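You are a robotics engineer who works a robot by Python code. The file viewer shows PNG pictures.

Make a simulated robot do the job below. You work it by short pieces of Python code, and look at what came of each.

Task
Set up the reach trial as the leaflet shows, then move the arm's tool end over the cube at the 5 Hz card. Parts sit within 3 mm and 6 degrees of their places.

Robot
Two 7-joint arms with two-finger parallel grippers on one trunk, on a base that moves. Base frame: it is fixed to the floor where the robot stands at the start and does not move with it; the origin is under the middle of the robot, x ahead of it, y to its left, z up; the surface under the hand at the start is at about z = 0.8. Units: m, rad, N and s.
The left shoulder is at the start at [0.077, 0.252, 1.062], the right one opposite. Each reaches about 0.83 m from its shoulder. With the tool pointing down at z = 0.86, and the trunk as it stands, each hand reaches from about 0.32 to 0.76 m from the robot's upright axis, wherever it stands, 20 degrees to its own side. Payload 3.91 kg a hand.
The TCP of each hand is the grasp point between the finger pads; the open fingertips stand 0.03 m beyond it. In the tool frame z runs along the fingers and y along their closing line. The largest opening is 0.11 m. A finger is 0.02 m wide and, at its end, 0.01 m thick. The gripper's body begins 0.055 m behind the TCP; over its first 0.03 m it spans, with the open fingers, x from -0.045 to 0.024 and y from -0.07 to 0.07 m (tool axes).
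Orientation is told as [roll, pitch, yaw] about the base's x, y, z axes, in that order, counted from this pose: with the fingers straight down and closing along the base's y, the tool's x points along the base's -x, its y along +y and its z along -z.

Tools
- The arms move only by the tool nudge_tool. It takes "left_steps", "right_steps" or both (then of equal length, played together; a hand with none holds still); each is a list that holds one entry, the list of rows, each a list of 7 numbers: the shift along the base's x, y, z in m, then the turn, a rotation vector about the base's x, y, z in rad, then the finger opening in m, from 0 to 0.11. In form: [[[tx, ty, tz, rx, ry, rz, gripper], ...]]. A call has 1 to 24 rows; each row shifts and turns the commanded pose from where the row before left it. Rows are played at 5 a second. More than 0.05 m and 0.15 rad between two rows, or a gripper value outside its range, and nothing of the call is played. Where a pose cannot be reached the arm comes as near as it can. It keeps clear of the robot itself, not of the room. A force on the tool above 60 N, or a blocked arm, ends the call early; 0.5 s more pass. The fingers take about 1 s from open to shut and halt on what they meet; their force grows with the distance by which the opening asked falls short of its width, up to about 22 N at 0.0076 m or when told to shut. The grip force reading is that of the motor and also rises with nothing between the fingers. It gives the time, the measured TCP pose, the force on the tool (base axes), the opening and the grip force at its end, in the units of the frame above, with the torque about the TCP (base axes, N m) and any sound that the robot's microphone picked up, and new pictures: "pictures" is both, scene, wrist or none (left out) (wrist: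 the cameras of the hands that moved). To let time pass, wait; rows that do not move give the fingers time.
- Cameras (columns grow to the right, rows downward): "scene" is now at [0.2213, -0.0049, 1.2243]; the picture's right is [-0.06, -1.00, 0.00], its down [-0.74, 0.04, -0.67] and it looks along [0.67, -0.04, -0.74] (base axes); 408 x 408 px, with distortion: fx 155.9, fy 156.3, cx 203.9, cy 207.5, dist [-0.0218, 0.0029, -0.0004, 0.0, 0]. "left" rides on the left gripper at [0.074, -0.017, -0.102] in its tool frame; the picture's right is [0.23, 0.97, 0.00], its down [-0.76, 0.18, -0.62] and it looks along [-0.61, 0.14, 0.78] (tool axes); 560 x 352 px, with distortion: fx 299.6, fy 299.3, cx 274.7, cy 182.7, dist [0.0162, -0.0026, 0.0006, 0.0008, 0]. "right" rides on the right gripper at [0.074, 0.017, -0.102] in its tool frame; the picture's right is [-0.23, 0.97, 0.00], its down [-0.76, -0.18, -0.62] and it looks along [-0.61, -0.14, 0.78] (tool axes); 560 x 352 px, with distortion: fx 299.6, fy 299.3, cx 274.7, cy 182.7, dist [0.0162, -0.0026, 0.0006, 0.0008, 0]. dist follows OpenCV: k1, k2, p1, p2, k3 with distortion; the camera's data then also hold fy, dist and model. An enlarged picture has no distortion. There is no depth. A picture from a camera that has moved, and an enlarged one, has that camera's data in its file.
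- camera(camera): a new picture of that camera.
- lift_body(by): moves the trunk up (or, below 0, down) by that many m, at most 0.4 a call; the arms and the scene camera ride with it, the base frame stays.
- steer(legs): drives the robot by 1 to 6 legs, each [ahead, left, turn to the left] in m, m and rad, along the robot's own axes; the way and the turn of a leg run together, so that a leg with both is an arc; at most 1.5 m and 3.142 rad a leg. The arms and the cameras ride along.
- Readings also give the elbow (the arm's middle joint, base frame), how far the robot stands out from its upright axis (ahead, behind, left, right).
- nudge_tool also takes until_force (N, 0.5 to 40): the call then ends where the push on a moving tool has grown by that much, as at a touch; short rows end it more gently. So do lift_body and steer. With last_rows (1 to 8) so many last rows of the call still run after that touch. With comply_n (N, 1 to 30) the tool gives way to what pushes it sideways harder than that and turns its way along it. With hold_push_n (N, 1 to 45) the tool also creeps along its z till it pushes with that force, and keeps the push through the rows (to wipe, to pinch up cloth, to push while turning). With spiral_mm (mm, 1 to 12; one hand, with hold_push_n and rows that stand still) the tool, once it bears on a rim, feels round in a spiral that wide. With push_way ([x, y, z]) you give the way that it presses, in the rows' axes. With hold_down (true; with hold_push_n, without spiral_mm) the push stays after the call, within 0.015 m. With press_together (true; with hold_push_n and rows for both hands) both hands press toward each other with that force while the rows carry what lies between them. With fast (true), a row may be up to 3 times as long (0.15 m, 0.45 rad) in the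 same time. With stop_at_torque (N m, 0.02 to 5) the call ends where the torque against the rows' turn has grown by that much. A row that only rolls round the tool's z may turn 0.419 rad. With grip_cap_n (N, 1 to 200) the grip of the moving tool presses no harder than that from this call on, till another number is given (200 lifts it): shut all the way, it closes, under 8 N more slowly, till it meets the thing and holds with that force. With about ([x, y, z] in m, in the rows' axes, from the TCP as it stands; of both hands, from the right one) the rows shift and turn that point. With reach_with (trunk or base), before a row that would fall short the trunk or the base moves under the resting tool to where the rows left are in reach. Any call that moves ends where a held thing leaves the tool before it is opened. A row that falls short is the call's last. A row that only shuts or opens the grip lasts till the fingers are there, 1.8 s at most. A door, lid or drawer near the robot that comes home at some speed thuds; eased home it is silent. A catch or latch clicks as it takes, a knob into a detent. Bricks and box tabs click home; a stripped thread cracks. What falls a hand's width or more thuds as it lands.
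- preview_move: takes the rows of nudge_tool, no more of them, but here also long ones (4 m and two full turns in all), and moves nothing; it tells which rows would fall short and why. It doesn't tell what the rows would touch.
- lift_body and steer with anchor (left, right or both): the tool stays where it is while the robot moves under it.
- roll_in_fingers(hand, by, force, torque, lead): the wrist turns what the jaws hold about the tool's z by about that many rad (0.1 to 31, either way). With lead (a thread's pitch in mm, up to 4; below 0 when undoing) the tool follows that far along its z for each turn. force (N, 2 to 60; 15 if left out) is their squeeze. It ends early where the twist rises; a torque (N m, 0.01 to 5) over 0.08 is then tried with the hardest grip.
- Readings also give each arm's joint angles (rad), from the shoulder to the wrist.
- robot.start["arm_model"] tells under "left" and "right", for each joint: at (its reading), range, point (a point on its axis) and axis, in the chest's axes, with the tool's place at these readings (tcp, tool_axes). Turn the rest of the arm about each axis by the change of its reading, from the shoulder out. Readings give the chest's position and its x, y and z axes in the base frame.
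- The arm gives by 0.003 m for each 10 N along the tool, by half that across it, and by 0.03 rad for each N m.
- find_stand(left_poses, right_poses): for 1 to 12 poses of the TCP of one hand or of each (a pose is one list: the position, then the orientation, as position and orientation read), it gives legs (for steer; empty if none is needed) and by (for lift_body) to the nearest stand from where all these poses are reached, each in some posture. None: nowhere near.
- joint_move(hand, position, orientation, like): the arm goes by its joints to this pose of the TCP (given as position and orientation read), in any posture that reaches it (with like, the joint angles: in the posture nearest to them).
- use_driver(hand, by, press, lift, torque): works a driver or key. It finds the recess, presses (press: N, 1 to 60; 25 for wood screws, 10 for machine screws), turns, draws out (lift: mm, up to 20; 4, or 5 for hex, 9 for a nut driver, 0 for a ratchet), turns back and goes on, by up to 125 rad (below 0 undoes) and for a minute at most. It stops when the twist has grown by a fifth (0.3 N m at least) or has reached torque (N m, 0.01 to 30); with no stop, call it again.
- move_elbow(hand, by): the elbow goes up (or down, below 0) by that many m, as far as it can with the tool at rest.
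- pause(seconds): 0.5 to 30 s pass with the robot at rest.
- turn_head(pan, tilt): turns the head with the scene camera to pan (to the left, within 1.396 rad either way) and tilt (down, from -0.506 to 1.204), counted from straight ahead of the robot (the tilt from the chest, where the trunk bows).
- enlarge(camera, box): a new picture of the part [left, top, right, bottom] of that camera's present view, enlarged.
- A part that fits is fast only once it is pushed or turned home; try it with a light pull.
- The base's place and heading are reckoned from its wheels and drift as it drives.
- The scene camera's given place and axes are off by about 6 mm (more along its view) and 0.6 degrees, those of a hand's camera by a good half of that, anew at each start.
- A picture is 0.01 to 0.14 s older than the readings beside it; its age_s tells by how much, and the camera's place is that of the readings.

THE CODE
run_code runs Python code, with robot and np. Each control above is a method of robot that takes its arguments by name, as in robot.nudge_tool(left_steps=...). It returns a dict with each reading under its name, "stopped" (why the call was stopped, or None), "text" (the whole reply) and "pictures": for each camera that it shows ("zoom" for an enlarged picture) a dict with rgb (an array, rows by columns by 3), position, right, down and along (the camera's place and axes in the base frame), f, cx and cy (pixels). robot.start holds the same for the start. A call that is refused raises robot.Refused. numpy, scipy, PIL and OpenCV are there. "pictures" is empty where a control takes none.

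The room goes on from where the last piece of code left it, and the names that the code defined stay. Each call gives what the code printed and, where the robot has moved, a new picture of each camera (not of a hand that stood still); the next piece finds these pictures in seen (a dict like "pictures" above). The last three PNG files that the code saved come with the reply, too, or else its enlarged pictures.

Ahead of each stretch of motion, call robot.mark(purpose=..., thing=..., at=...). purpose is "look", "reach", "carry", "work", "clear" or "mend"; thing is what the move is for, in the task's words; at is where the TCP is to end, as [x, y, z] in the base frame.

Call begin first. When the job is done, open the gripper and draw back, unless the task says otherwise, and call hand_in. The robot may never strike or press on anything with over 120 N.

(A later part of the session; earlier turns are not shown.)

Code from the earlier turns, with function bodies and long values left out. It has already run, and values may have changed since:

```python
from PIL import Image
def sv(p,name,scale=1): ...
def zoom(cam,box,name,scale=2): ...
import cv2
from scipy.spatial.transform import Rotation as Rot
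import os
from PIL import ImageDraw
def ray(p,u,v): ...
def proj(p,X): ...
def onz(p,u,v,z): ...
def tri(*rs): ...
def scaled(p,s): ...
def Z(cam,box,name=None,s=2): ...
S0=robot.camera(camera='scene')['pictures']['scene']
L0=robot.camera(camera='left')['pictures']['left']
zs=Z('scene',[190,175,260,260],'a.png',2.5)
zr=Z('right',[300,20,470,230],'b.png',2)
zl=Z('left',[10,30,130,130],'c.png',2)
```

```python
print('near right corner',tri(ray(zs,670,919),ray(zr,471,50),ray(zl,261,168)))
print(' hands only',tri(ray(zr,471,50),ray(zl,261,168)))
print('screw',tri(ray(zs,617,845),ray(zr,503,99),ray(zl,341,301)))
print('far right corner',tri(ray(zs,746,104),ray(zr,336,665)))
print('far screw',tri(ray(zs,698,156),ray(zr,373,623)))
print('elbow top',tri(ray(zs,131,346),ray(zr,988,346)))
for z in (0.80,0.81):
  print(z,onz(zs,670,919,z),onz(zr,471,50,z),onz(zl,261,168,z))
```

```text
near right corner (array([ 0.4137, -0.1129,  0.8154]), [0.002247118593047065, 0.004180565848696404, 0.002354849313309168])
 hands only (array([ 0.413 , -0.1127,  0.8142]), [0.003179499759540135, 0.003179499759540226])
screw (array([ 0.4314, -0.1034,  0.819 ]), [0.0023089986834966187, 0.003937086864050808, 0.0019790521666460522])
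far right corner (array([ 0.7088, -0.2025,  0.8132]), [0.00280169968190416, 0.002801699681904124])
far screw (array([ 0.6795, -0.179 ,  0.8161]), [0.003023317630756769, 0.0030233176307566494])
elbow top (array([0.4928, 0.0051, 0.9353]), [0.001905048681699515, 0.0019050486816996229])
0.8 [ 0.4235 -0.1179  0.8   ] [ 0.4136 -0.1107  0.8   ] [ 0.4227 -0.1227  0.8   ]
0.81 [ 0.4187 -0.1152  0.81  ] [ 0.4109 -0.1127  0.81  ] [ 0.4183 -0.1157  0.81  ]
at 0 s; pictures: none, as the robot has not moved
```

```python
def tiles(cam,box,step):
    out=[]
    l,t,r,b=box
    W,H=(408,408) if cam=='scene' else (560,352)
    sx=step; sy=step if cam=='scene' else step*352/560
    nx=max(1,int(np.ceil((r-l)/(sx*0.85)))); ny=max(1,int(np.ceil((b-t)/(sy*0.85))))
    for x in np.linspace(l,max(l,r-sx),nx):
        for y in np.linspace(t,max(t,b-sy),ny):
            bx=[int(x),int(y),min(W,int(x+sx)),min(H,int(y+sy))]
            out.append(robot.enlarge(camera=cam,box=bx)['pictures']['zoom'])
    return out
def ortho(pics,c,half,z,res,yaw=0.,grid=None):
    # image up = +x' , image left = +y'
    hx,hy=half; nx=int(2*hx/res); ny=int(2*hy/res)
    a=hx-(np.arange(nx)+.5)*res; b=hy-(np.arange(ny)+.5)*res
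    A,B=np.meshgrid(a,b,indexing='ij')
    X=np.stack([c[0]+A*np.cos(yaw)-B*np.sin(yaw), c[1]+A*np.sin(yaw)+B*np.cos(yaw), np.full_like(A,z)],-1)
    out=np.zeros((nx,ny,3),np.uint8); best=np.full((nx,ny),-1e9)
    for p in pics:
        uv=proj(p,X.reshape(-1,3)).reshape(nx,ny,2).astype(np.float32)
        im=np.asarray(p['rgb']).astype(np.uint8); H,W=im.shape[:2]
        m=np.minimum(np.minimum(uv[...,0],W-1-uv[...,0]),np.minimum(uv[...,1],H-1-uv[...,1]))
        front=((X-np.array(p['position']))@np.array(p['along']))>0
        sc=np.where((m>=0)&front,m+p['f']*10,-1e9)
        w=cv2.remap(im,uv[...,0],uv[...,1],cv2.INTER_CUBIC)
        k=sc>best; out[k]=w[k]; best[k]=sc[k]
    def px2w(u,v):
        A=hx-(v+.5)*res; B=hy-(u+.5)*res
        return np.array([c[0]+A*np.cos(yaw)-B*np.sin(yaw), c[1]+A*np.sin(yaw)+B*np.cos(yaw), z])
    if grid:
        im=Image.fromarray(out); d=ImageDraw.Draw(im)
        for g in np.arange(-np.floor(hx/grid),np.floor(hx/grid)+1)*grid:
            v=(hx-g)/res-.5; d.line([(0,v),(ny,v)],fill=(0,255,255),width=1); d.text((2,v),f'{g+(c[0] if yaw==0 else 0):.2f}',fill=(255,255,0))
        for g in np.arange(-np.floor(hy/grid),np.floor(hy/grid)+1)*grid:
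            u=(hy-g)/res-.5; d.line([(u,0),(u,nx)],fill=(0,255,255),width=1); d.text((u+2,2),f'{g+(c[1] if yaw==0 else 0):.2f}',fill=(255,255,0))
        out=np.asarray(im)
    return out,px2w
T0=tiles('scene',[40,130,380,310],80)
print(len(T0))
o,f=ortho(T0+[S0],(0.6,0.1),(0.45,0.75),0.81,0.001,grid=0.1)
Image.fromarray(o).save('a.png')
```

```text
15
at 0 s; pictures: a.png
```

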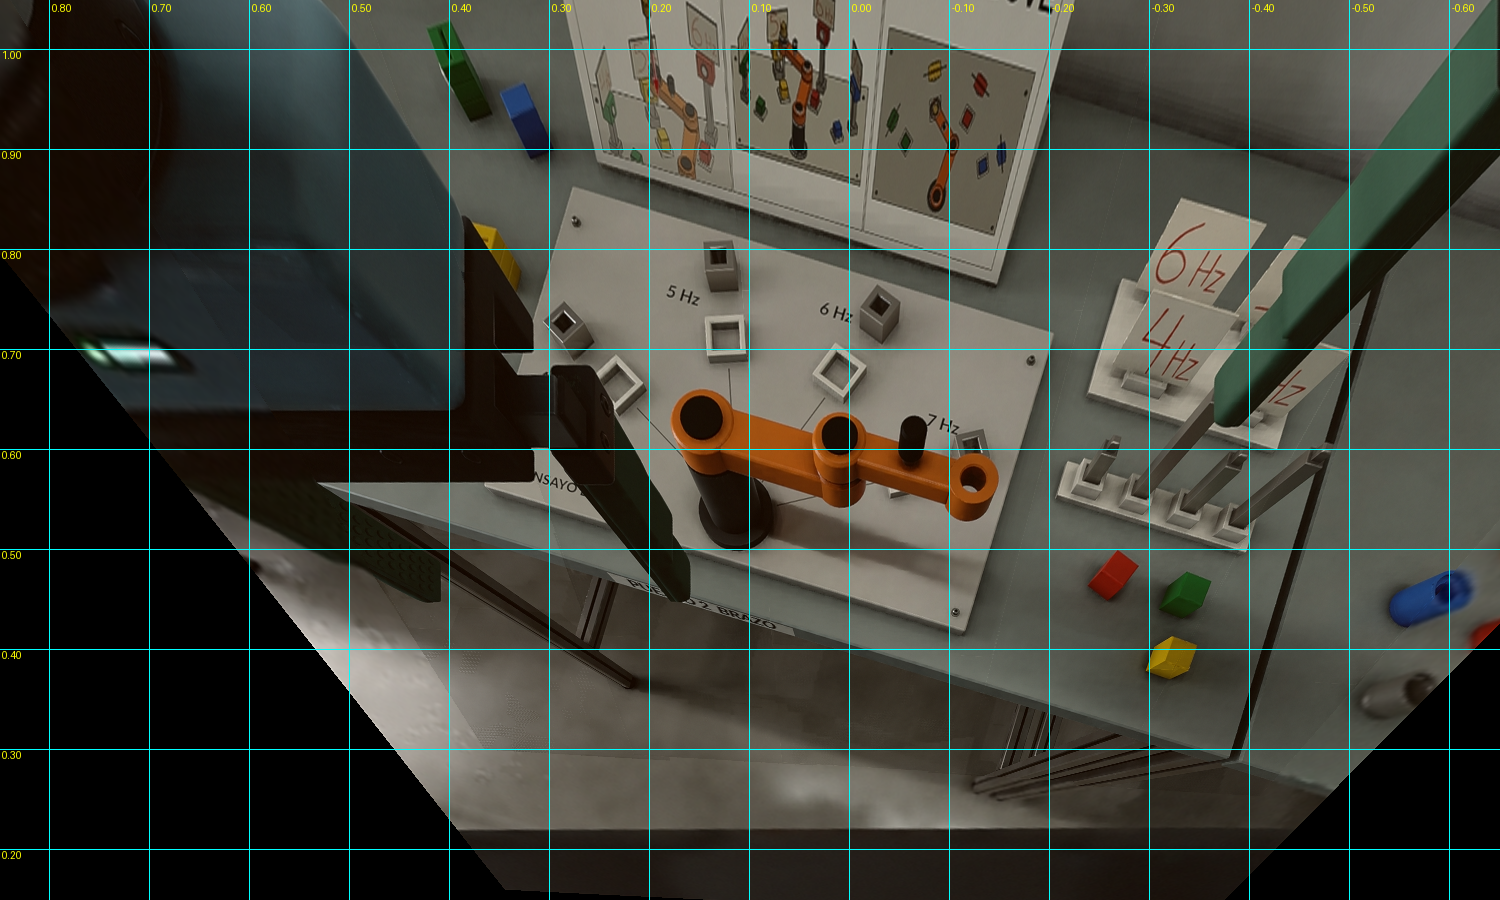

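```python
RREF=np.diag([-1.,1,-1])
def Rof(ori): return Rot.from_euler('xyz',ori).as_matrix()@RREF
def orio(R): return Rot.from_matrix(R@RREF.T).as_euler('xyz')
ST=dict(robot.start)
def prev(hand,pos,ori,g=0.05):
    p0=np.array(ST[hand+'_position']);R0_=Rof(ST[hand+'_orientation'])
    rv=Rot.from_matrix(Rof(ori)@R0_.T).as_rotvec()
    r=robot.preview_move(**{hand+'_steps':[[list(map(float,np.r_[np.array(pos)-p0,rv,g]))]]})
    return r['text']
D=np.radians
for h,p,y in [('left',(0.68,0.38,0.85),0),('left',(0.66,0.31,0.84),0),('left',(0.46,-0.15,0.85),-58),('left',(0.46,-0.15,0.85),32),('left',(0.49,-0.205,0.95),-58),('left',(0.355,-0.21,1.08),-45),
              ('right',(0.70,-0.44,0.88),90),('right',(0.70,-0.44,0.88),-90),('right',(0.495,0.205,0.88),58),('right',(0.495,0.205,0.88),-32),('right',(0.495,0.205,0.97),-32),('right',(0.495,0.205,0.97),148)]:
    print(h,p,y,prev(h,p,[0,0,D(y)]),'\n')
```

```text
left (0.68, 0.38, 0.85) 0 every row is in reach 

left (0.66, 0.31, 0.84) 0 every row is in reach 

left (0.46, -0.15, 0.85) -58 every row is in reach 

left (0.46, -0.15, 0.85) 32 every row is in reach 

left (0.49, -0.205, 0.95) -58 left hand would fall short: row 1 (row 1: the arm would meet the robot's body; short by 0.07 m and 0.175 rad; no clear posture reaches the last pose from here; it does with the base 0.0 m ahead and -0.1 to the left; it does with the tool turned by [-0.436, -0.279, 0.0] rad about the base axes; with reach_with the robot looks for a place from which the rows are in reach) 

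left (0.355, -0.21, 1.08) -45 left hand would fall short: row 1 (row 1: the arm would meet the robot's body; short by 0.086 m and 0.192 rad; no clear posture reaches the last pose from here; it does with the base 0.0 m ahead and -0.1 to the left; with reach_with the robot looks for a place from which the rows are in reach) 

right (0.7, -0.44, 0.88) 90 right hand would fall short: row 1 (row 1: joint 7 at its end (1 is at the shoulder); short by 0.254 m and 0.89 rad; the last pose is in reach with the trunk moved by -0.1 m; with reach_with the robot looks for a place from which the rows are in reach) 

right (0.7, -0.44, 0.88) -90 right hand would fall short: row 1 (row 1: the arm is stretched; short by 0.011 m and 0.035 rad; the last pose is in reach with the trunk moved by -0.1 m; with reach_with the robot looks for a place from which the rows are in reach) 

right (0.495, 0.205, 0.88) 58 right hand would fall short: row 1 (row 1: the arm would meet the robot's body; short by 0.068 m and 0.14 rad; no clear posture reaches the last pose from here; it does with the base 0.071 m ahead and 0.071 to the left; it does with the tool turned by [0.506, 0.122, 0.0] rad about the base axes; with reach_with the robot looks for a place from which the rows are in reach) 

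right (0.495, 0.205, 0.88) -32 right hand would fall short: row 1 (row 1: the arm would meet the robot's body; short by 0.073 m and 0.087 rad; no clear posture reaches the last pose from here; it does with the base 0.071 m ahead and 0.071 to the left; it does with the tool turned by [0.506, 0.122, 0.0] rad about the base axes; with reach_with the robot looks for a place from which the rows are in reach) 

right (0.495, 0.205, 0.97) -32 right hand would fall short: row 1 (row 1: the arm would meet the robot's body; short by 0.085 m and 0.105 rad; no clear posture reaches the last pose from here; it does with the base 0.071 m ahead and 0.071 to the left; it does with the tool turned by [0.506, 0.122, 0.0] rad about the base axes; with reach_with the robot looks for a place from which the rows are in reach) 

right (0.495, 0.205, 0.97) 148 right hand would fall short: row 1 (row 1: joint 6, 7 at its end (1 is at the shoulder); short by 0.198 m and 1.152 rad; no clear posture reaches the last pose from here; it does with the base 0.071 m ahead and 0.071 to the left; it does with the tool turned by [0.436, -0.279, 0.0] rad about the base axes; with reach_with the robot looks for a place from which the rows are in reach)
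at 0 s; pictures: scene
```

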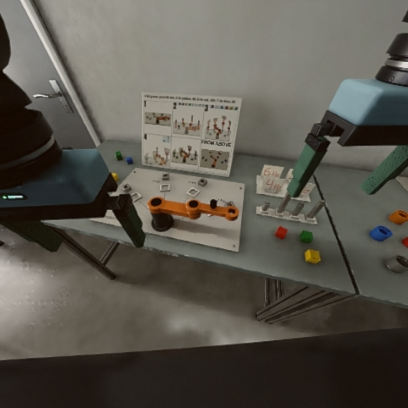

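```python
for x in (0.66,0.69,0.72,0.75,0.78,0.82):
    print(x,prev('right',(x,-0.45,0.89),[0,0,D(-90)]),'\n')
for x in (0.70,0.73,0.76,0.80):
    print(x,prev('left',(x,0.38,0.85),[0,0,D(30)]),'\n')
for x in (0.5,0.55,0.6):
    r=robot.find_stand(right_poses=[[x,0.205,0.88,0,0,D(-32)],[x,0.205,0.97,0,0,D(-32)],[x+0.19,-0.45,0.89,0,0,D(-90)]]); print(x,r['text'])
```

```text
0.66 every row is in reach 

0.69 every row is in reach 

0.72 right hand would fall short: row 1 (row 1: the arm is stretched; short by 0.038 m and 0.122 rad; no clear posture reaches the last pose from here; it does with the base 0.1 m ahead and 0.0 to the left; it does with the tool turned by [0.0, -0.524, 0.0] rad about the base axes; with reach_with the robot looks for a place from which the rows are in reach) 

0.75 right hand would fall short: row 1 (row 1: the arm is stretched; short by 0.071 m and 0.227 rad; no clear posture reaches the last pose from here; it does with the base 0.2 m ahead and 0.0 to the left; with reach_with the robot looks for a place from which the rows are in reach) 

0.78 right hand would fall short: row 1 (row 1: the arm is stretched; short by 0.103 m and 0.314 rad; no clear posture reaches the last pose from here; it does with the base 0.2 m ahead and 0.0 to the left; with reach_with the robot looks for a place from which the rows are in reach) 

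0.82 right hand would fall short: row 1 (row 1: the arm is stretched; short by 0.147 m and 0.419 rad; no clear posture reaches the last pose from here; it does with the base 0.2 m ahead and 0.0 to the left; with reach_with the robot looks for a place from which the rows are in reach) 

0.7 every row is in reach 

0.73 left hand would fall short: row 1 (row 1: the arm is stretched; short by 0.027 m and 0.035 rad; no clear posture reaches the last pose from here; it does with the base 0.1 m ahead and 0.0 to the left; it does with the tool turned by [0.262, -0.454, 0.0] rad about the base axes; with reach_with the robot looks for a place from which the rows are in reach) 

0.76 left hand would fall short: row 1 (row 1: the arm is stretched; short by 0.061 m and 0.07 rad; no clear posture reaches the last pose from here; it does with the base 0.1 m ahead and 0.0 to the left and the trunk moved by -0.15; with reach_with the robot looks for a place from which the rows are in reach) 

0.8 left hand would fall short: row 1 (row 1: the arm is stretched; short by 0.105 m and 0.105 rad; no clear posture reaches the last pose from here; it does with the base 0.2 m ahead and 0.0 to the left; with reach_with the robot looks for a place from which the rows are in reach) 

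0.5 legs: [[0.15, 0.075, 0.0], [0.0, 0.0, 0.262]]
by: 0.0
0.55 legs: [[0.15, 0.0, 0.0], [0.0, 0.0, 0.262]]
by: 0.0
0.6 legs: [[0.225, 0.0, 0.0], [0.0, 0.0, 0.262]]
by: 0.0
at 0 s; pictures: scene
```

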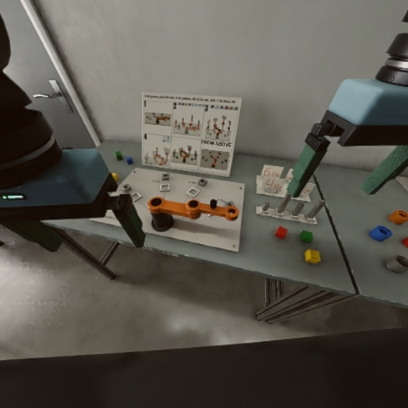

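```python
def prev2(tl,tr):
    kw={}
    for hand,seq in (('left',tl),('right',tr)):
        p0=np.array(ST[hand+'_position']);R0_=Rof(ST[hand+'_orientation']);rows=[]
        for pos,ori in seq:
            rv=Rot.from_matrix(Rof(ori)@R0_.T).as_rotvec()
            rows.append(list(map(float,np.r_[np.array(pos)-p0,rv,0.05]))); p0=np.array(pos);R0_=Rof(ori)
        kw[hand+'_steps']=[rows]
    return robot.preview_move(**kw)['text']
Lp=((0.45,0.48,1.05),[0,0,D(20)])
for x in (0.45,0.5,0.55):
  for y in (0.1,0.15,0.2):
    for yaw in (-32,58):
        t=prev2([Lp,Lp],[(ST['right_position'],[0,0,0]),((x,y,0.9),[0,0,D(yaw)])])
        print(x,y,yaw,t[:150])
```

```text
0.45 0.1 -32 every row is in reach
0.45 0.1 58 every row is in reach
0.45 0.15 -32 every row is in reach
0.45 0.15 58 every row is in reach
0.45 0.2 -32 right hand would fall short: row 2 (row 2: the arm would meet the robot's body; short by 0.056 m and 0.07 rad; no clear posture reaches the last pose 
0.45 0.2 58 right hand would fall short: row 2 (row 2: the arm would meet the robot's body; short by 0.056 m and 0.122 rad; no clear posture reaches the last pose
0.5 0.1 -32 every row is in reach
0.5 0.1 58 every row is in reach
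0.5 0.15 -32 right hand would fall short: row 2 (row 2: the arm would meet the robot's body; short by 0.012 m and 0.017 rad; the last pose is in reach with the tru
0.5 0.15 58 right hand would fall short: row 2 (row 2: the arm would meet the robot's body; short by 0.011 m and 0.017 rad; the last pose is in reach with the tru
0.5 0.2 -32 right hand would fall short: row 2 (row 2: the arm would meet the robot's body; short by 0.071 m and 0.087 rad; no clear posture reaches the last pose
0.5 0.2 58 right hand would fall short: row 2 (row 2: the arm would meet the robot's body; short by 0.068 m and 0.157 rad; no clear posture reaches the last pose
0.55 0.1 -32 every row is in reach
0.55 0.1 58 every row is in reach
0.55 0.15 -32 right hand would fall short: row 2 (row 2: the arm would meet the robot's body; short by 0.038 m and 0.052 rad; no clear posture reaches the last pose
0.55 0.15 58 right hand would fall short: row 2 (row 2: the arm would meet the robot's body; short by 0.035 m and 0.07 rad; no clear posture reaches the last pose 
0.55 0.2 -32 right hand would fall short: row 2 (row 2: the arm would meet the robot's body; short by 0.086 m and 0.087 rad; no clear posture reaches the last pose
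0.55 0.2 58 right hand would fall short: row 2 (row 2: the arm would meet the robot's body; short by 0.086 m and 0.175 rad; no clear posture reaches the last pose
at 0 s; pictures: scene
```

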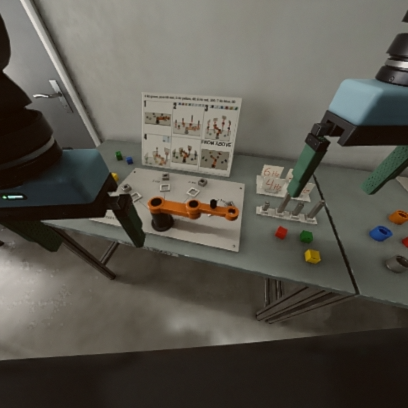

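```python
B0=np.array([0.489,0.126]); BY=D(-17)
def tob(X): 
    d=np.asarray(X)[:2]-B0; return np.array([d[0]*np.cos(BY)+d[1]*np.sin(BY),-d[0]*np.sin(BY)+d[1]*np.cos(BY)])
for uv in [(113,277),(257,317),(266,321)]:
    X=onz(S0,*uv,0); print(X,tob(X))
X=onz(L0,385,98,0); print(X,tob(X))
Z('scene',[40,200,190,350],'a.png',2); Z('scene',[220,230,370,380],'b.png',2)
```

```text
[0.6542 0.6622 0.    ] [0.0012 0.5611]
[ 0.3429 -0.3595  0.    ] [ 0.0022 -0.507 ]
[ 0.3178 -0.4115  0.    ] [-0.0066 -0.5641]
[0.6364 0.6657 0.    ] [-0.0168  0.5592]
at 0 s; pictures: a.png, b.png
```

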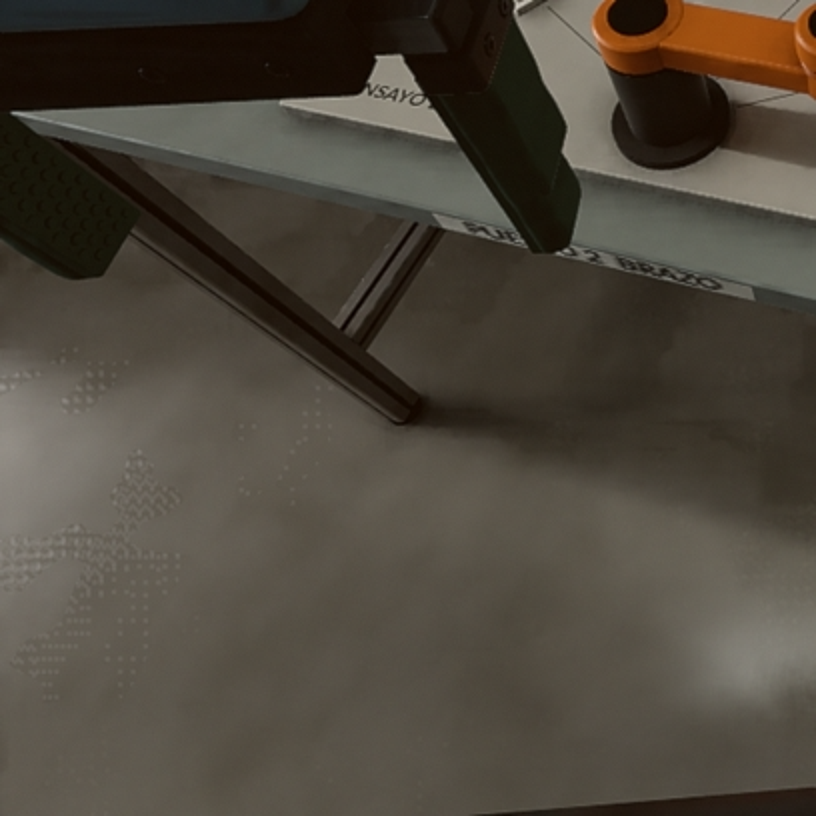

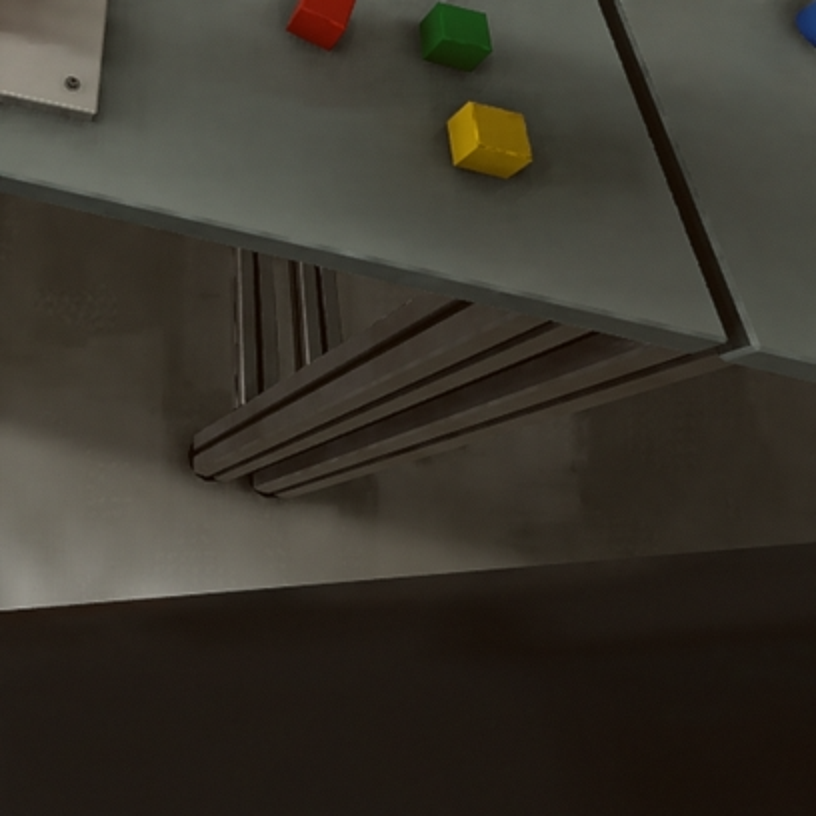

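```python
def torob(u,v,au,av,h):
    d=np.array([u-au,v-av]); c,s=np.cos(h),np.sin(h); return np.array([d[0]*c+d[1]*s+0.004,-d[0]*s+d[1]*c-0.004])
Rp=((0.40,-0.48,1.05),[0,0,D(-20)])
au,av=-0.32,0.0
for h in (-14,):
  for nm,u,v,z,yaw in [('bluecube',.34,.31,.84,0),('greenLED',.36,.38,.85,90),('greenLED',.36,.38,.85,0),('7frame',.143,-.153,.85,-58),('7frame',.143,-.153,.85,32),('7frame',.143,-.153,.85,122),('7post',.175,-.205,.97,-58),('7post',.175,-.205,.97,32),('7post',.175,-.205,.97,122),('6post',.275,-.075,1.0,-19),('6post',.275,-.075,1.0,71),('bush',.035,-.21,.98,0),('bush',.035,-.21,1.09,0),('bush',.035,-.21,1.09,60),('bush',.035,-.21,1.09,-60)]:
    p=torob(u,v,au,av,D(h))
    t=prev2([(ST['left_position'],[0,0,0]),((p[0],p[1],z),[0,0,D(yaw-h)])],[Rp,Rp]); print(h,nm,p,z,yaw,t[:170])
for h in (14,):
  for nm,u,v,z,yaw in [('card',.355,-.45,.89,-90),('card',.355,-.45,.96,-90),('4sock',.175,.205,.88,58),('4sock',.175,.205,.98,-32),('5sock',.275,.075,.86,19),('5card',.275,.075,.96,-71),('7card',.175,-.205,1.0,-148),('ycube',.03,-.46,.84,0),('4frame',.143,.153,.85,58)]:
    p=torob(u,v,au,av,D(h))
    t=prev2([Lp,Lp],[(ST['right_position'],[0,0,0]),((p[0],p[1],z),[0,0,D(yaw-h)])]); print(h,nm,p,z,yaw,t[:170])
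```

```text
-14 bluecube [0.5694 0.4565] 0.84 0 every row is in reach
-14 greenLED [0.5719 0.5292] 0.85 90 every row is in reach
-14 greenLED [0.5719 0.5292] 0.85 0 every row is in reach
-14 7frame [ 0.4903 -0.0404] 0.85 -58 every row is in reach
-14 7frame [ 0.4903 -0.0404] 0.85 32 every row is in reach
-14 7frame [ 0.4903 -0.0404] 0.85 122 left hand would fall short: row 2 (row 2: the arm would meet the robot's body; short by 0.048 m and 0.367 rad; another posture of the arm reaches the last pose; with reac
-14 7post [ 0.5339 -0.0832] 0.97 -58 every row is in reach
-14 7post [ 0.5339 -0.0832] 0.97 32 every row is in reach
-14 7post [ 0.5339 -0.0832] 0.97 122 left hand would fall short: row 2 (row 2: the arm would meet the robot's body; short by 0.041 m and 0.297 rad; another posture of the arm reaches the last pose; with reac
-14 6post [0.5995 0.0672] 1.0 -19 every row is in reach
-14 6post [0.5995 0.0672] 1.0 71 every row is in reach
-14 bush [ 0.3993 -0.1219] 0.98 0 every row is in reach
-14 bush [ 0.3993 -0.1219] 1.09 0 every row is in reach
-14 bush [ 0.3993 -0.1219] 1.09 60 every row is in reach
-14 bush [ 0.3993 -0.1219] 1.09 -60 every row is in reach
14 card [ 0.5501 -0.6039] 0.89 -90 every row is in reach
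14 card [ 0.5501 -0.6039] 0.96 -90 every row is in reach
14 4sock [0.5339 0.0752] 0.88 58 every row is in reach
14 4sock [0.5339 0.0752] 0.98 -32 every row is in reach
14 5sock [ 0.5995 -0.0752] 0.86 19 every row is in reach
14 5card [ 0.5995 -0.0752] 0.96 -71 every row is in reach
14 7card [ 0.4347 -0.3227] 1.0 -148 every row is in reach
14 ycube [ 0.2323 -0.535 ] 0.84 0 every row is in reach
14 4frame [0.4903 0.0324] 0.85 58 every row is in reach
at 0 s; pictures: scene
```

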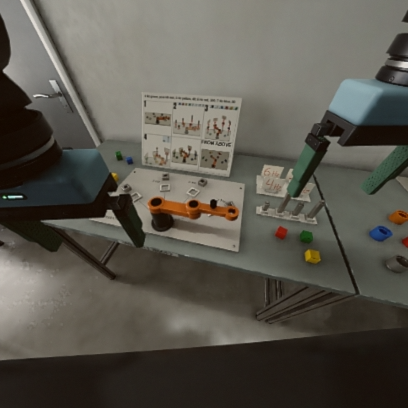

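```python
TR0=tiles('right',[100,0,560,260],140); TL0=tiles('left',[0,20,420,270],140)
def upd(r):
    global ST
    for k,v in r.items():
        if k not in('pictures',): ST[k]=v
    return r
def brief(r,hand=None):
    for h in (['left','right'] if hand is None else [hand]):
        print(h,'pos',np.array(r[h+'_position']),'ori',np.round(np.degrees(r[h+'_orientation']),1),'F',r[h+'_wrist_force'],'T',r[h+'_wrist_torque'],'w',r[h+'_grip_width'],'gf',r[h+'_grip_force'])
    print('t',r['time'],'stopped',r['stopped'])
    for l in r['text'].split('\n'):
        if not any(l.startswith(k) for k in ('time','left_','right_','trunk','robot x','stands','chest','head','stopped')): print('   >',l)
tgt=B0+(-0.32)*np.array([np.cos(BY),np.sin(BY)])
th=BY-D(13)-ST['robot x, y, heading'][2]
d=tgt-np.array(ST['robot x, y, heading'][:2]); c,s=np.cos(-th/2),np.sin(-th/2)
al=np.array([c*d[0]-s*d[1],s*d[0]+c*d[1]])/(np.sin(th/2)/(th/2))
print(tgt,al,th)
robot.mark(purpose='reach',thing='blue cube',at=[0.905,0.32,0.84])
r=upd(robot.steer(legs=[[float(al[0]),float(al[1]),float(th)]]))
print(r['text'])
```

```text
[0.183  0.2196] [0.1161 0.2652] -0.5245987755982989
time: 3.0
left_position: [0.5416, 0.178, 1.0535]
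left_orientation: [-0.001, 0.0, -0.52]
left_wrist_force: [-0.8, 0.6, 0.3]
left_wrist_torque: [0.02, 0.0, 0.0]
left_grip_width: 0.1101
left_grip_force: 0.0
left_joint angles: [2.395, 0.663, -1.194, 2.234, 2.082, -1.845, 1.684]
left_elbow: [0.6932, 0.4303, 1.1451]
right_position: [0.4076, -0.1441, 1.0961]
right_orientation: [-0.001, -0.001, -0.517]
right_wrist_force: [0.9, 0.6, 0.2]
right_wrist_torque: [0.04, 0.0, 0.01]
right_grip_width: 0.1101
right_grip_force: 0.1
right_joint angles: [2.405, 0.798, -1.127, 2.068, -1.059, 2.011, -1.71]
right_elbow: [0.2201, -0.34, 1.1412]
trunk travel left (down, up): [-0.325, 0.189]
robot x, y, heading: [0.1775, 0.2259, -0.521]
stands out: [0.427, 0.312, 0.507, 0.546]
chest position: [0.2327, 0.1937, 1.0733]
chest axes: [[0.7352, -0.4182, -0.5335], [0.4948, 0.869, 0.0005], [0.4634, -0.2644, 0.8458]]
head pan, tilt: [-0.059, 0.838]
at 3 s; pictures: scene, right, left, 140_zoom.png, 141_zoom.png, 142_zoom.png
```

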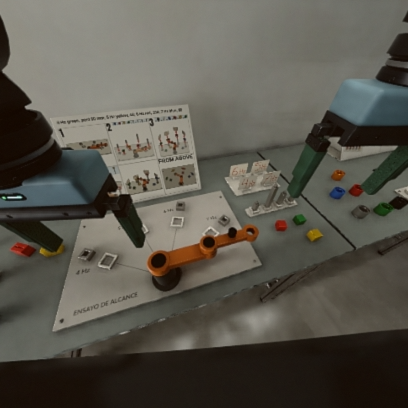

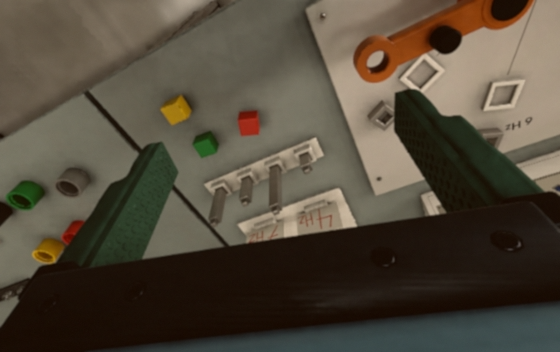

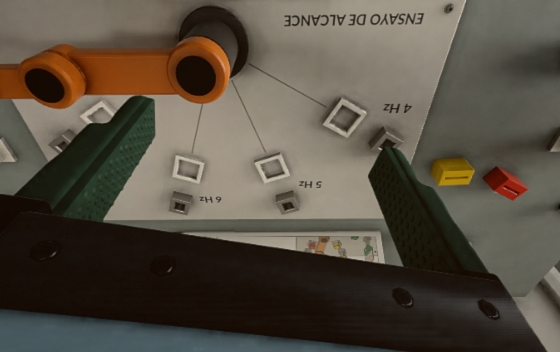

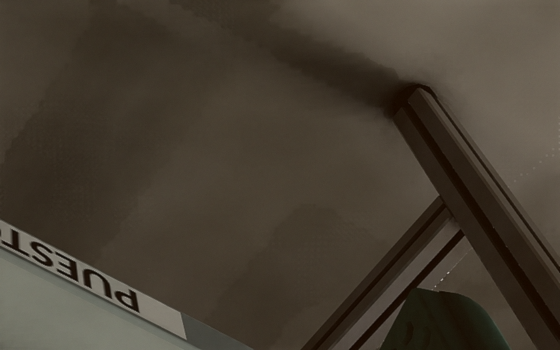

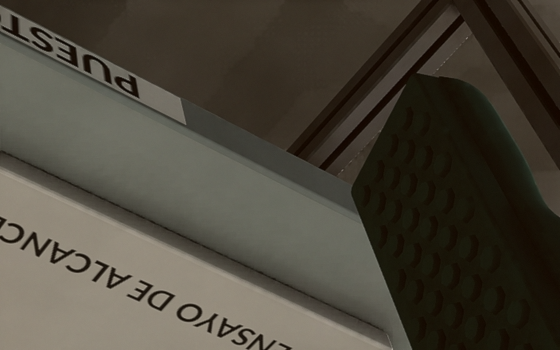

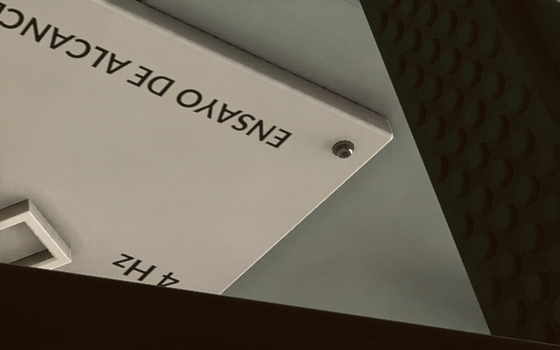

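```python
S1=robot.camera(camera='scene')['pictures']['scene'];L1=robot.camera(camera='left')['pictures']['left'];R1=robot.camera(camera='right')['pictures']['right']
T1=tiles('scene',[0,150,340,340],70); TL1=tiles('left',[0,0,560,260],112); TR1=tiles('right',[130,0,560,260],112)
cB=B0+0.155*np.array([np.cos(BY),np.sin(BY)])
o,f=ortho(T1+[S1],cB,(0.25,0.6),0.812,0.0008,yaw=BY); Image.fromarray(o).save('a.png')
o,f=ortho(TL1+[L1],cB,(0.25,0.6),0.812,0.0008,yaw=BY); Image.fromarray(o).save('b.png')
o,f=ortho(TR1+[R1],cB,(0.25,0.6),0.812,0.0008,yaw=BY); Image.fromarray(o).save('c.png')
```

```text
at 3 s; pictures: a.png, b.png, c.png
```

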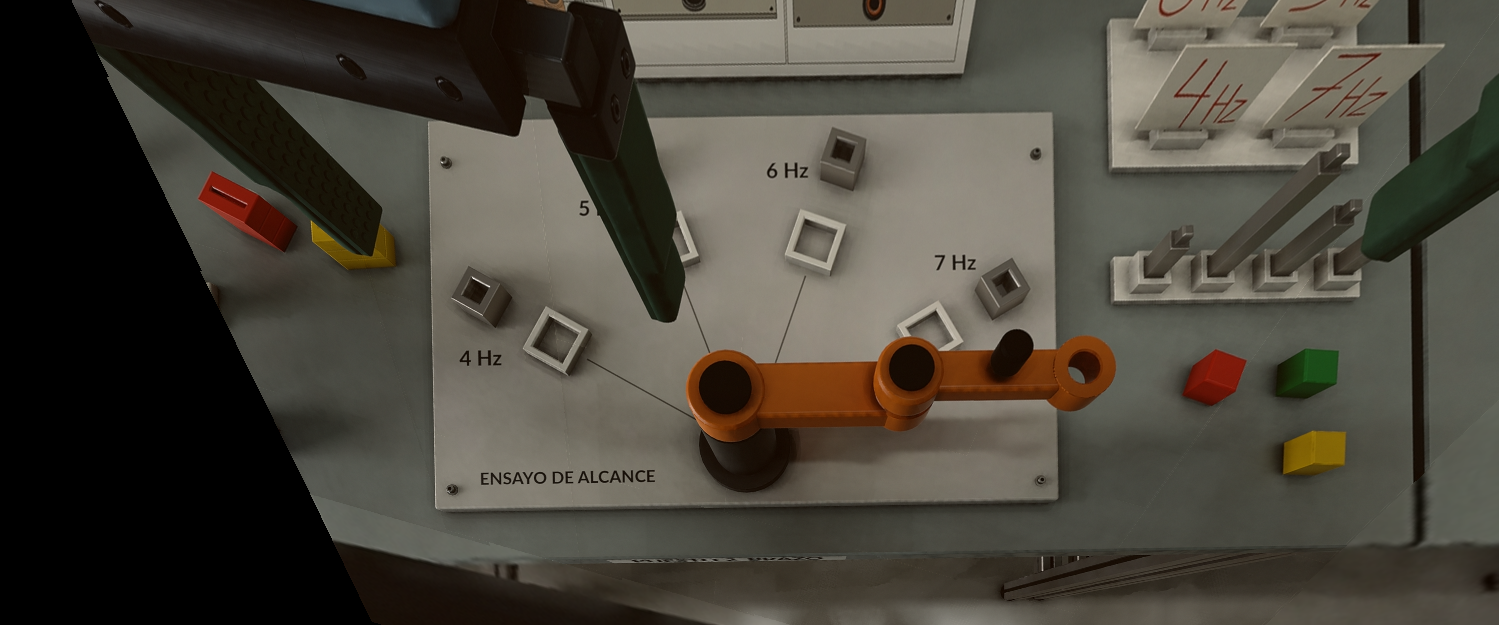

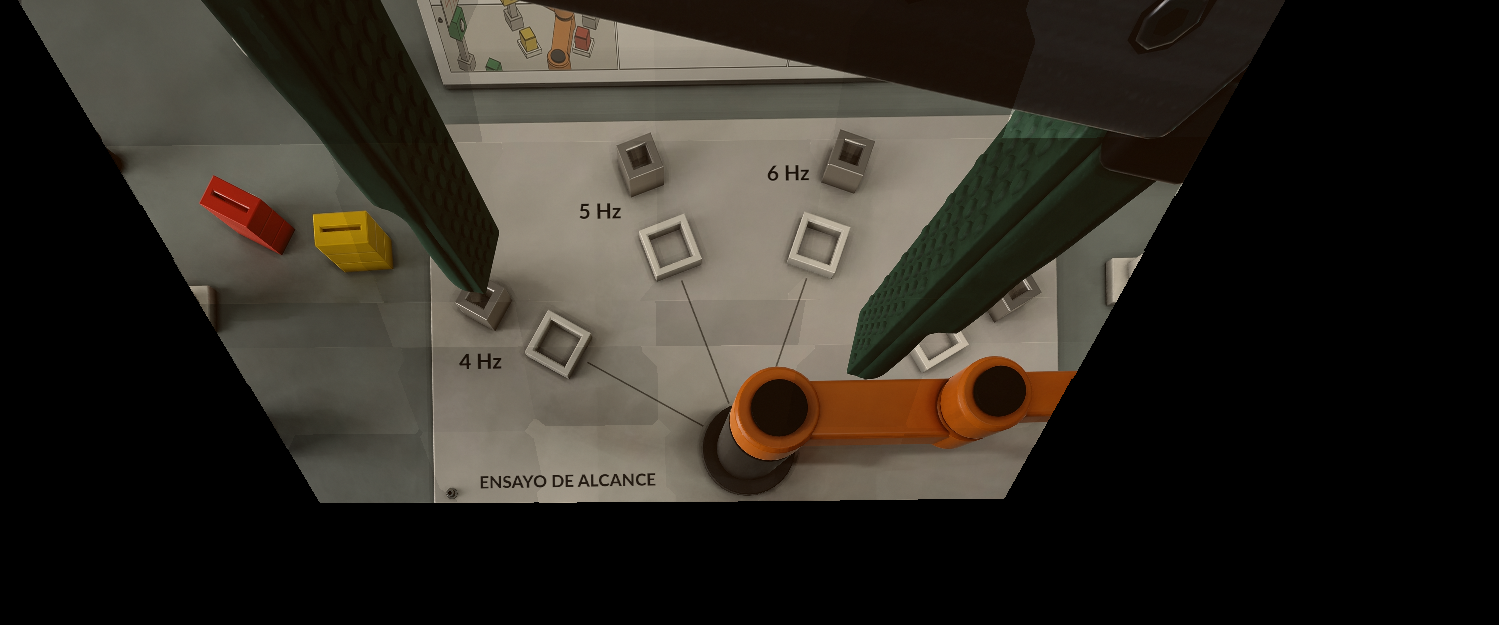

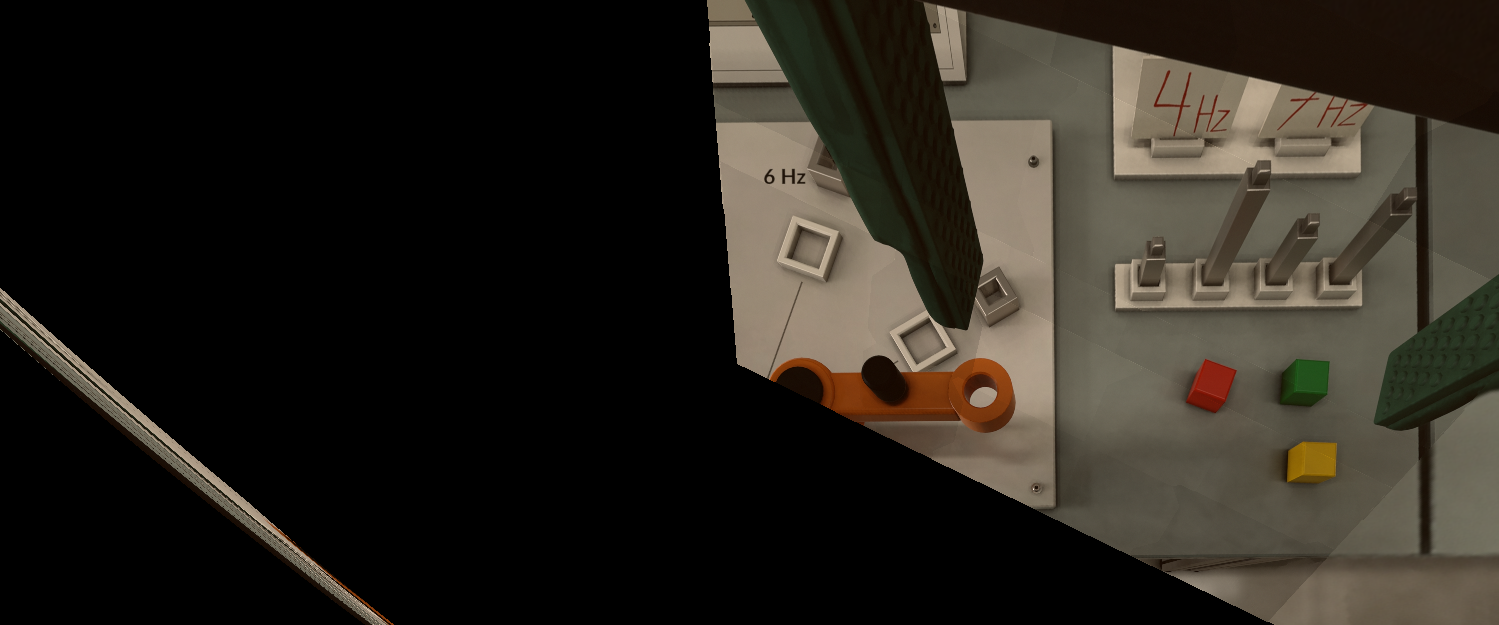

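```python
def bw(u,v,z): return np.array([B0[0]+u*np.cos(BY)-v*np.sin(BY),B0[1]+u*np.sin(BY)+v*np.cos(BY),z])
def LK(cam,X,size,name=None,s=2,base=None):
    p=base or robot.camera(camera=cam)['pictures'][cam]
    uv=proj(p,X); dist=(np.asarray(X)-p['position'])@p['along']; w=size/dist*p['f']
    W,H=(408,408) if cam=='scene' else (560,352)
    hh=max(w/2,H/12); hw=hh*W/H
    cx=np.clip(uv[0],hw,W-hw); cy=np.clip(uv[1],hh,H-hh)
    return Z(cam,[cx-hw,cy-hh,cx+hw,cy+hh],name,s)
a=LK('left',bw(0.24,0.0,0.815),0.11,'a.png',2.5)
b=LK('left',bw(0.15,0.175,0.815),0.07,'b.png',2.5)
c=LK('right',bw(0.15,-0.17,0.815),0.07,'c.png',2.5)
```

```text
at 3 s; pictures: a.png, b.png, c.png
```

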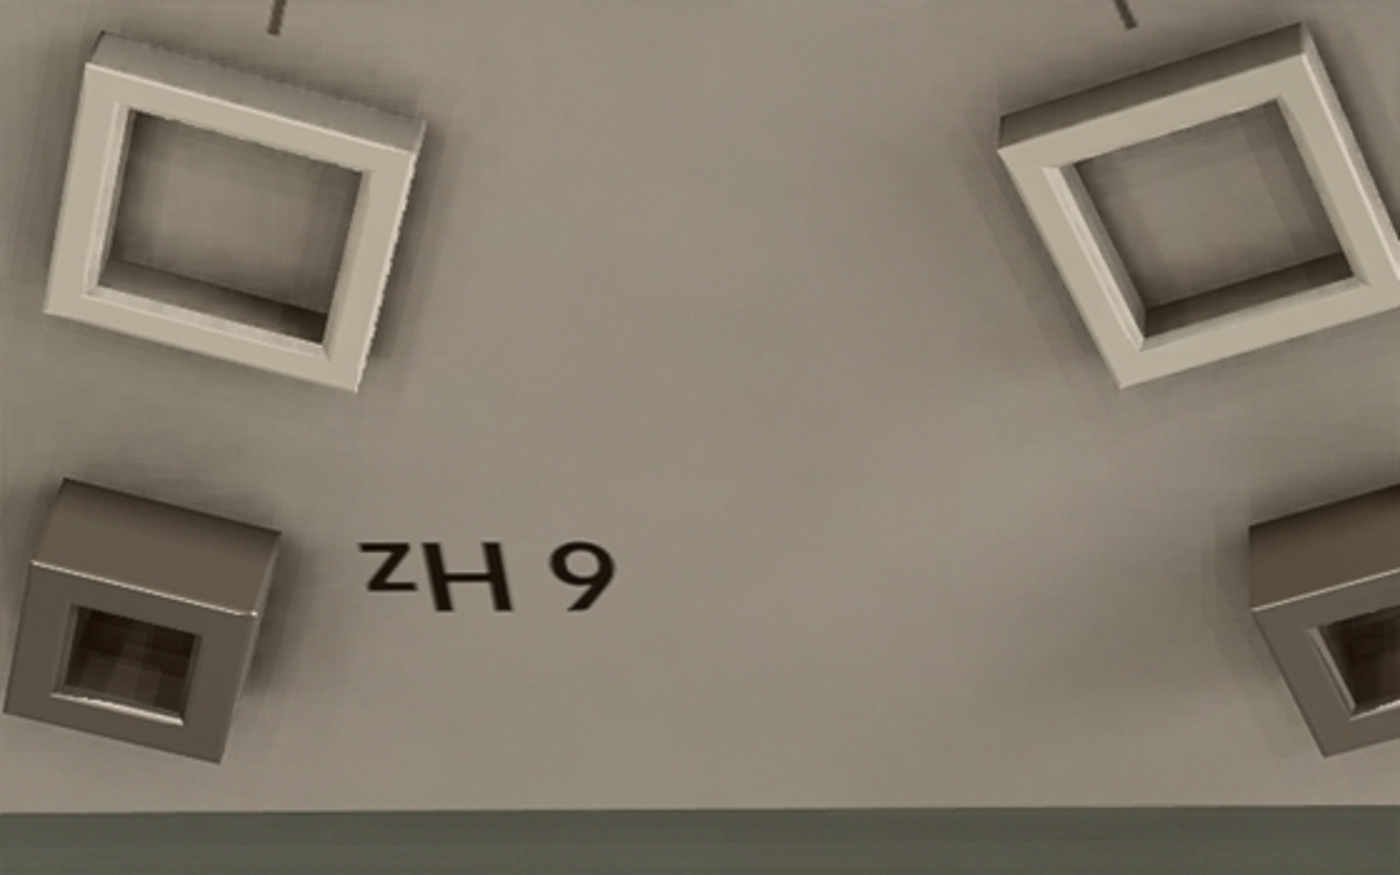

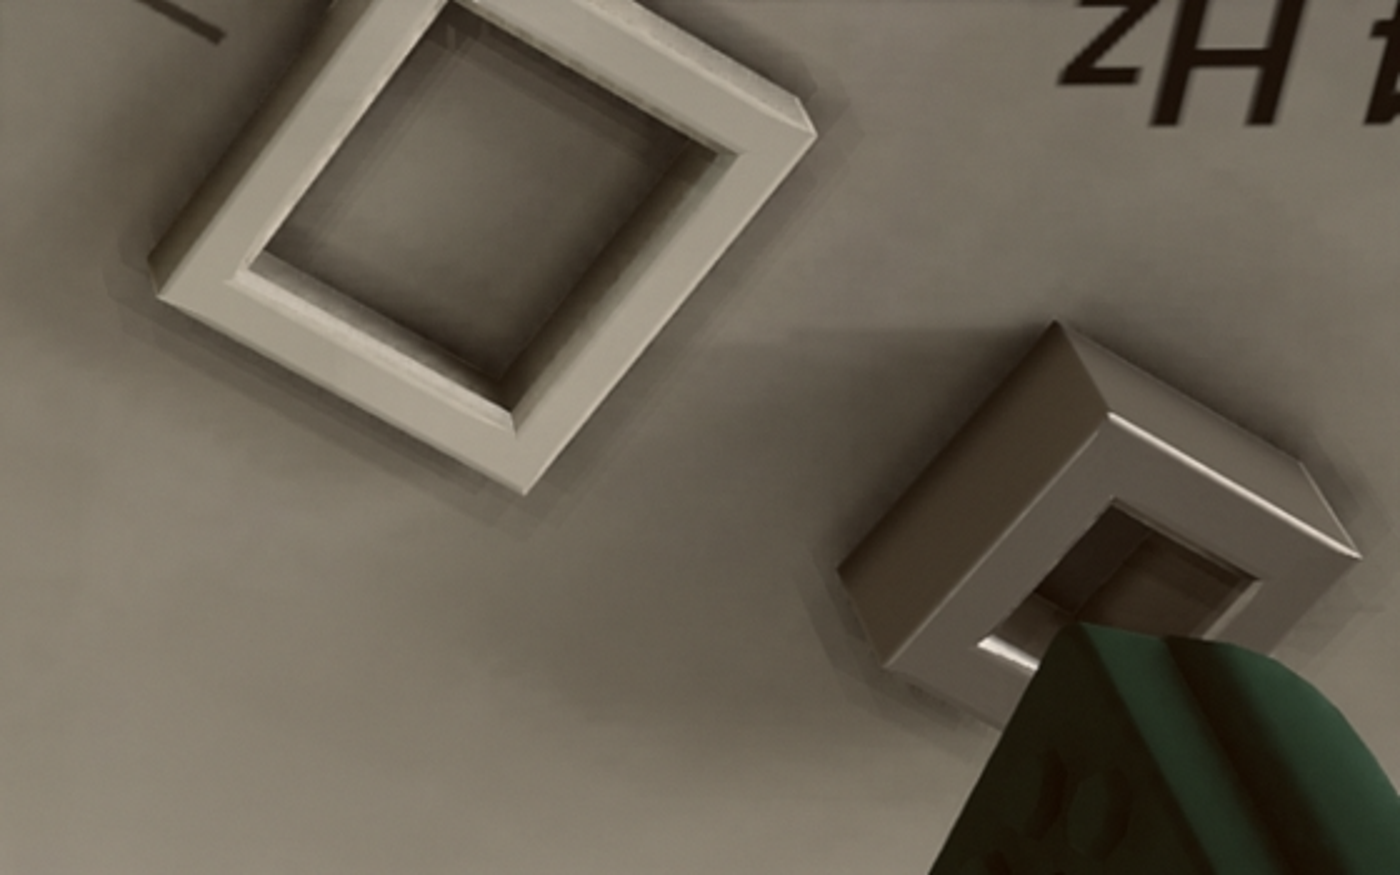

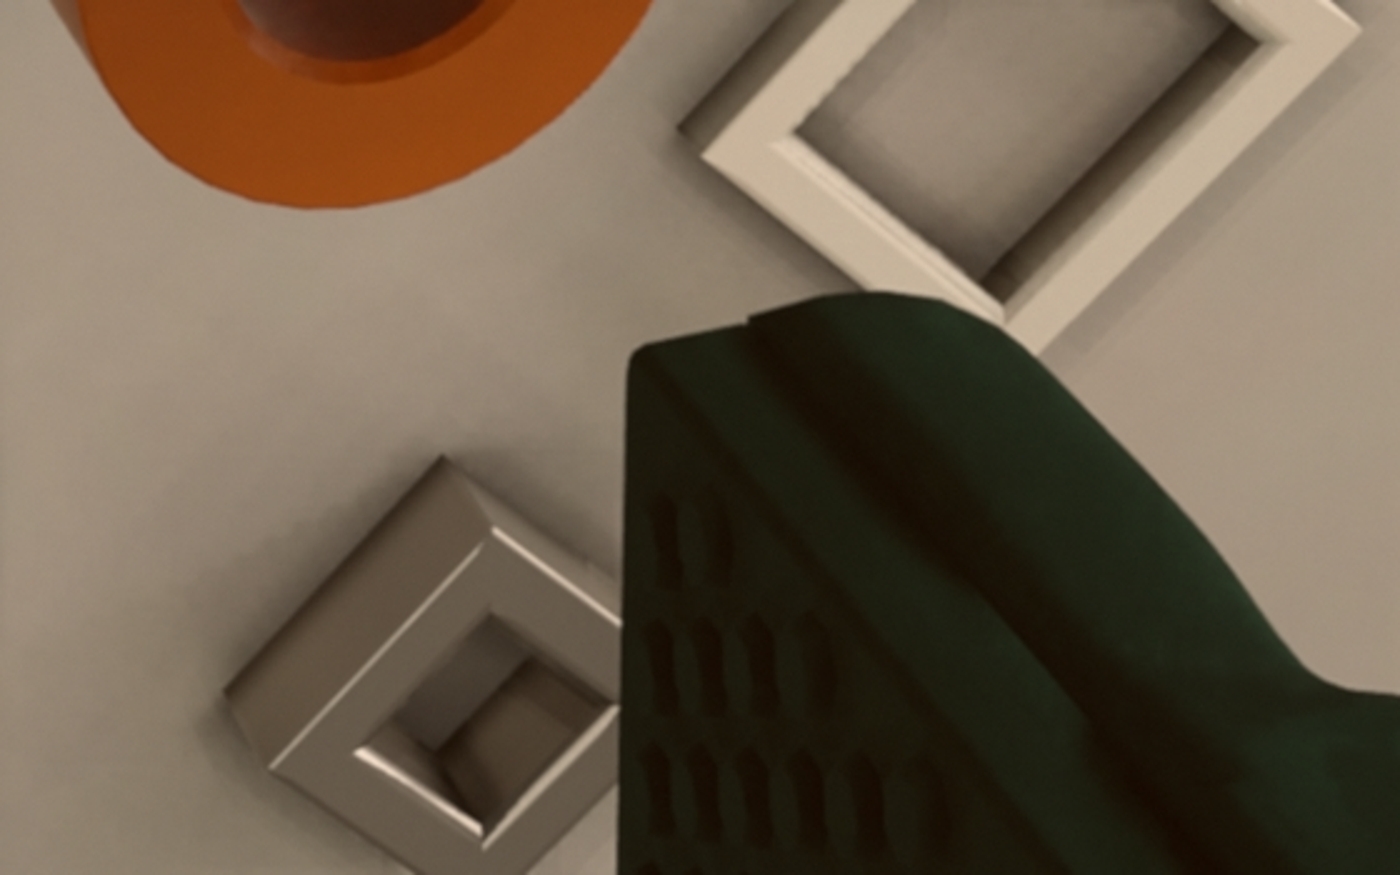

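```python
OBS=[]  # (pic, cam, view, feature, u, v)
def add(pic,cam,view,lst):
    meta={k:v for k,v in pic.items() if k!='rgb'}
    for ft,u,v in lst: OBS.append((meta,cam,view,ft,u,v))
add(a,'left','L1',[(('F',6,-1,-1,1),87,63),(('F',6,-1,1,1),416,154),(('F',6,1,1,1),357,391),(('F',6,1,-1,1),44,312),(('F',6,-1,-1,0),103,31),(('F',6,-1,1,0),425,120),
 (('F',5,-1,-1,1),998,151),(('F',5,-1,1,1),1307,54),(('F',5,1,-1,1),1121,388),(('F',5,-1,-1,0),1001,117),(('F',5,-1,1,0),1302,22),
 (('S',6,-1,-1,1),33,561),(('S',6,-1,1,1),256,614),(('S',6,1,1,1),221,764),(('S',6,1,-1,1),4,712),(('S',6,-1,-1,0),64,478),(('S',6,-1,1,0),281,532),
 (('S',5,-1,-1,1),1252,611),(('S',5,1,-1,1),1326,756),(('S',5,-1,-1,0),1249,526)])
add(b,'left','L1',[(('F',4,-1,-1,1),158,298),(('F',4,1,-1,1),525,494),(('F',4,1,1,1),818,135),(('F',4,-1,-1,0),148,262),(('F',4,1,1,0),797,96),
 (('S',4,-1,-1,1),884,667),(('S',4,-1,1,1),1110,413),(('S',4,1,1,1),1362,557),(('S',4,-1,-1,0),837,570),(('S',4,-1,1,0),1056,320),(('S',4,1,1,0),1302,461)])
add(c,'right','R1',[(('F',7,1,-1,1),702,156),(('F',7,-1,1,1),1362,29),(('F',7,1,-1,0),677,128),(('S',7,1,-1,1),271,769),(('S',7,-1,-1,1),493,529),(('S',7,1,-1,0),223,693),(('S',7,-1,-1,0),442,455)])
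# stand 0 picks: board corners (B, near/far, right/left)
add(zs,'scene','S0',[(('B',0,-1),670,919),(('B',1,-1),746,104),(('S',6,-1,-1,1),251,108),(('S',6,-1,1,1),184,81),(('S',6,1,1,1),231,37),(('S',6,1,-1,1),298,64),(('F',6,-1,-1,1),141,256),(('F',6,-1,1,1),45,210),(('F',6,1,1,1),116,147),(('F',6,1,-1,1),211,189)])
add(zr,'right','R0',[(('B',0,-1),471,50),(('B',1,-1),336,665)])
add(zl,'left','L0',[(('B',0,-1),261,168)])
a=LK('scene',bw(0.12,0.2,0.815),0.12,'a.png',2.5)
b=LK('scene',bw(0.22,-0.14,0.815),0.2,'b.png',2.5)
c=LK('right',bw(0.25,-0.13,0.815),0.16,'c.png',2.5)
```

```text
at 3 s; pictures: a.png, b.png, c.png
```

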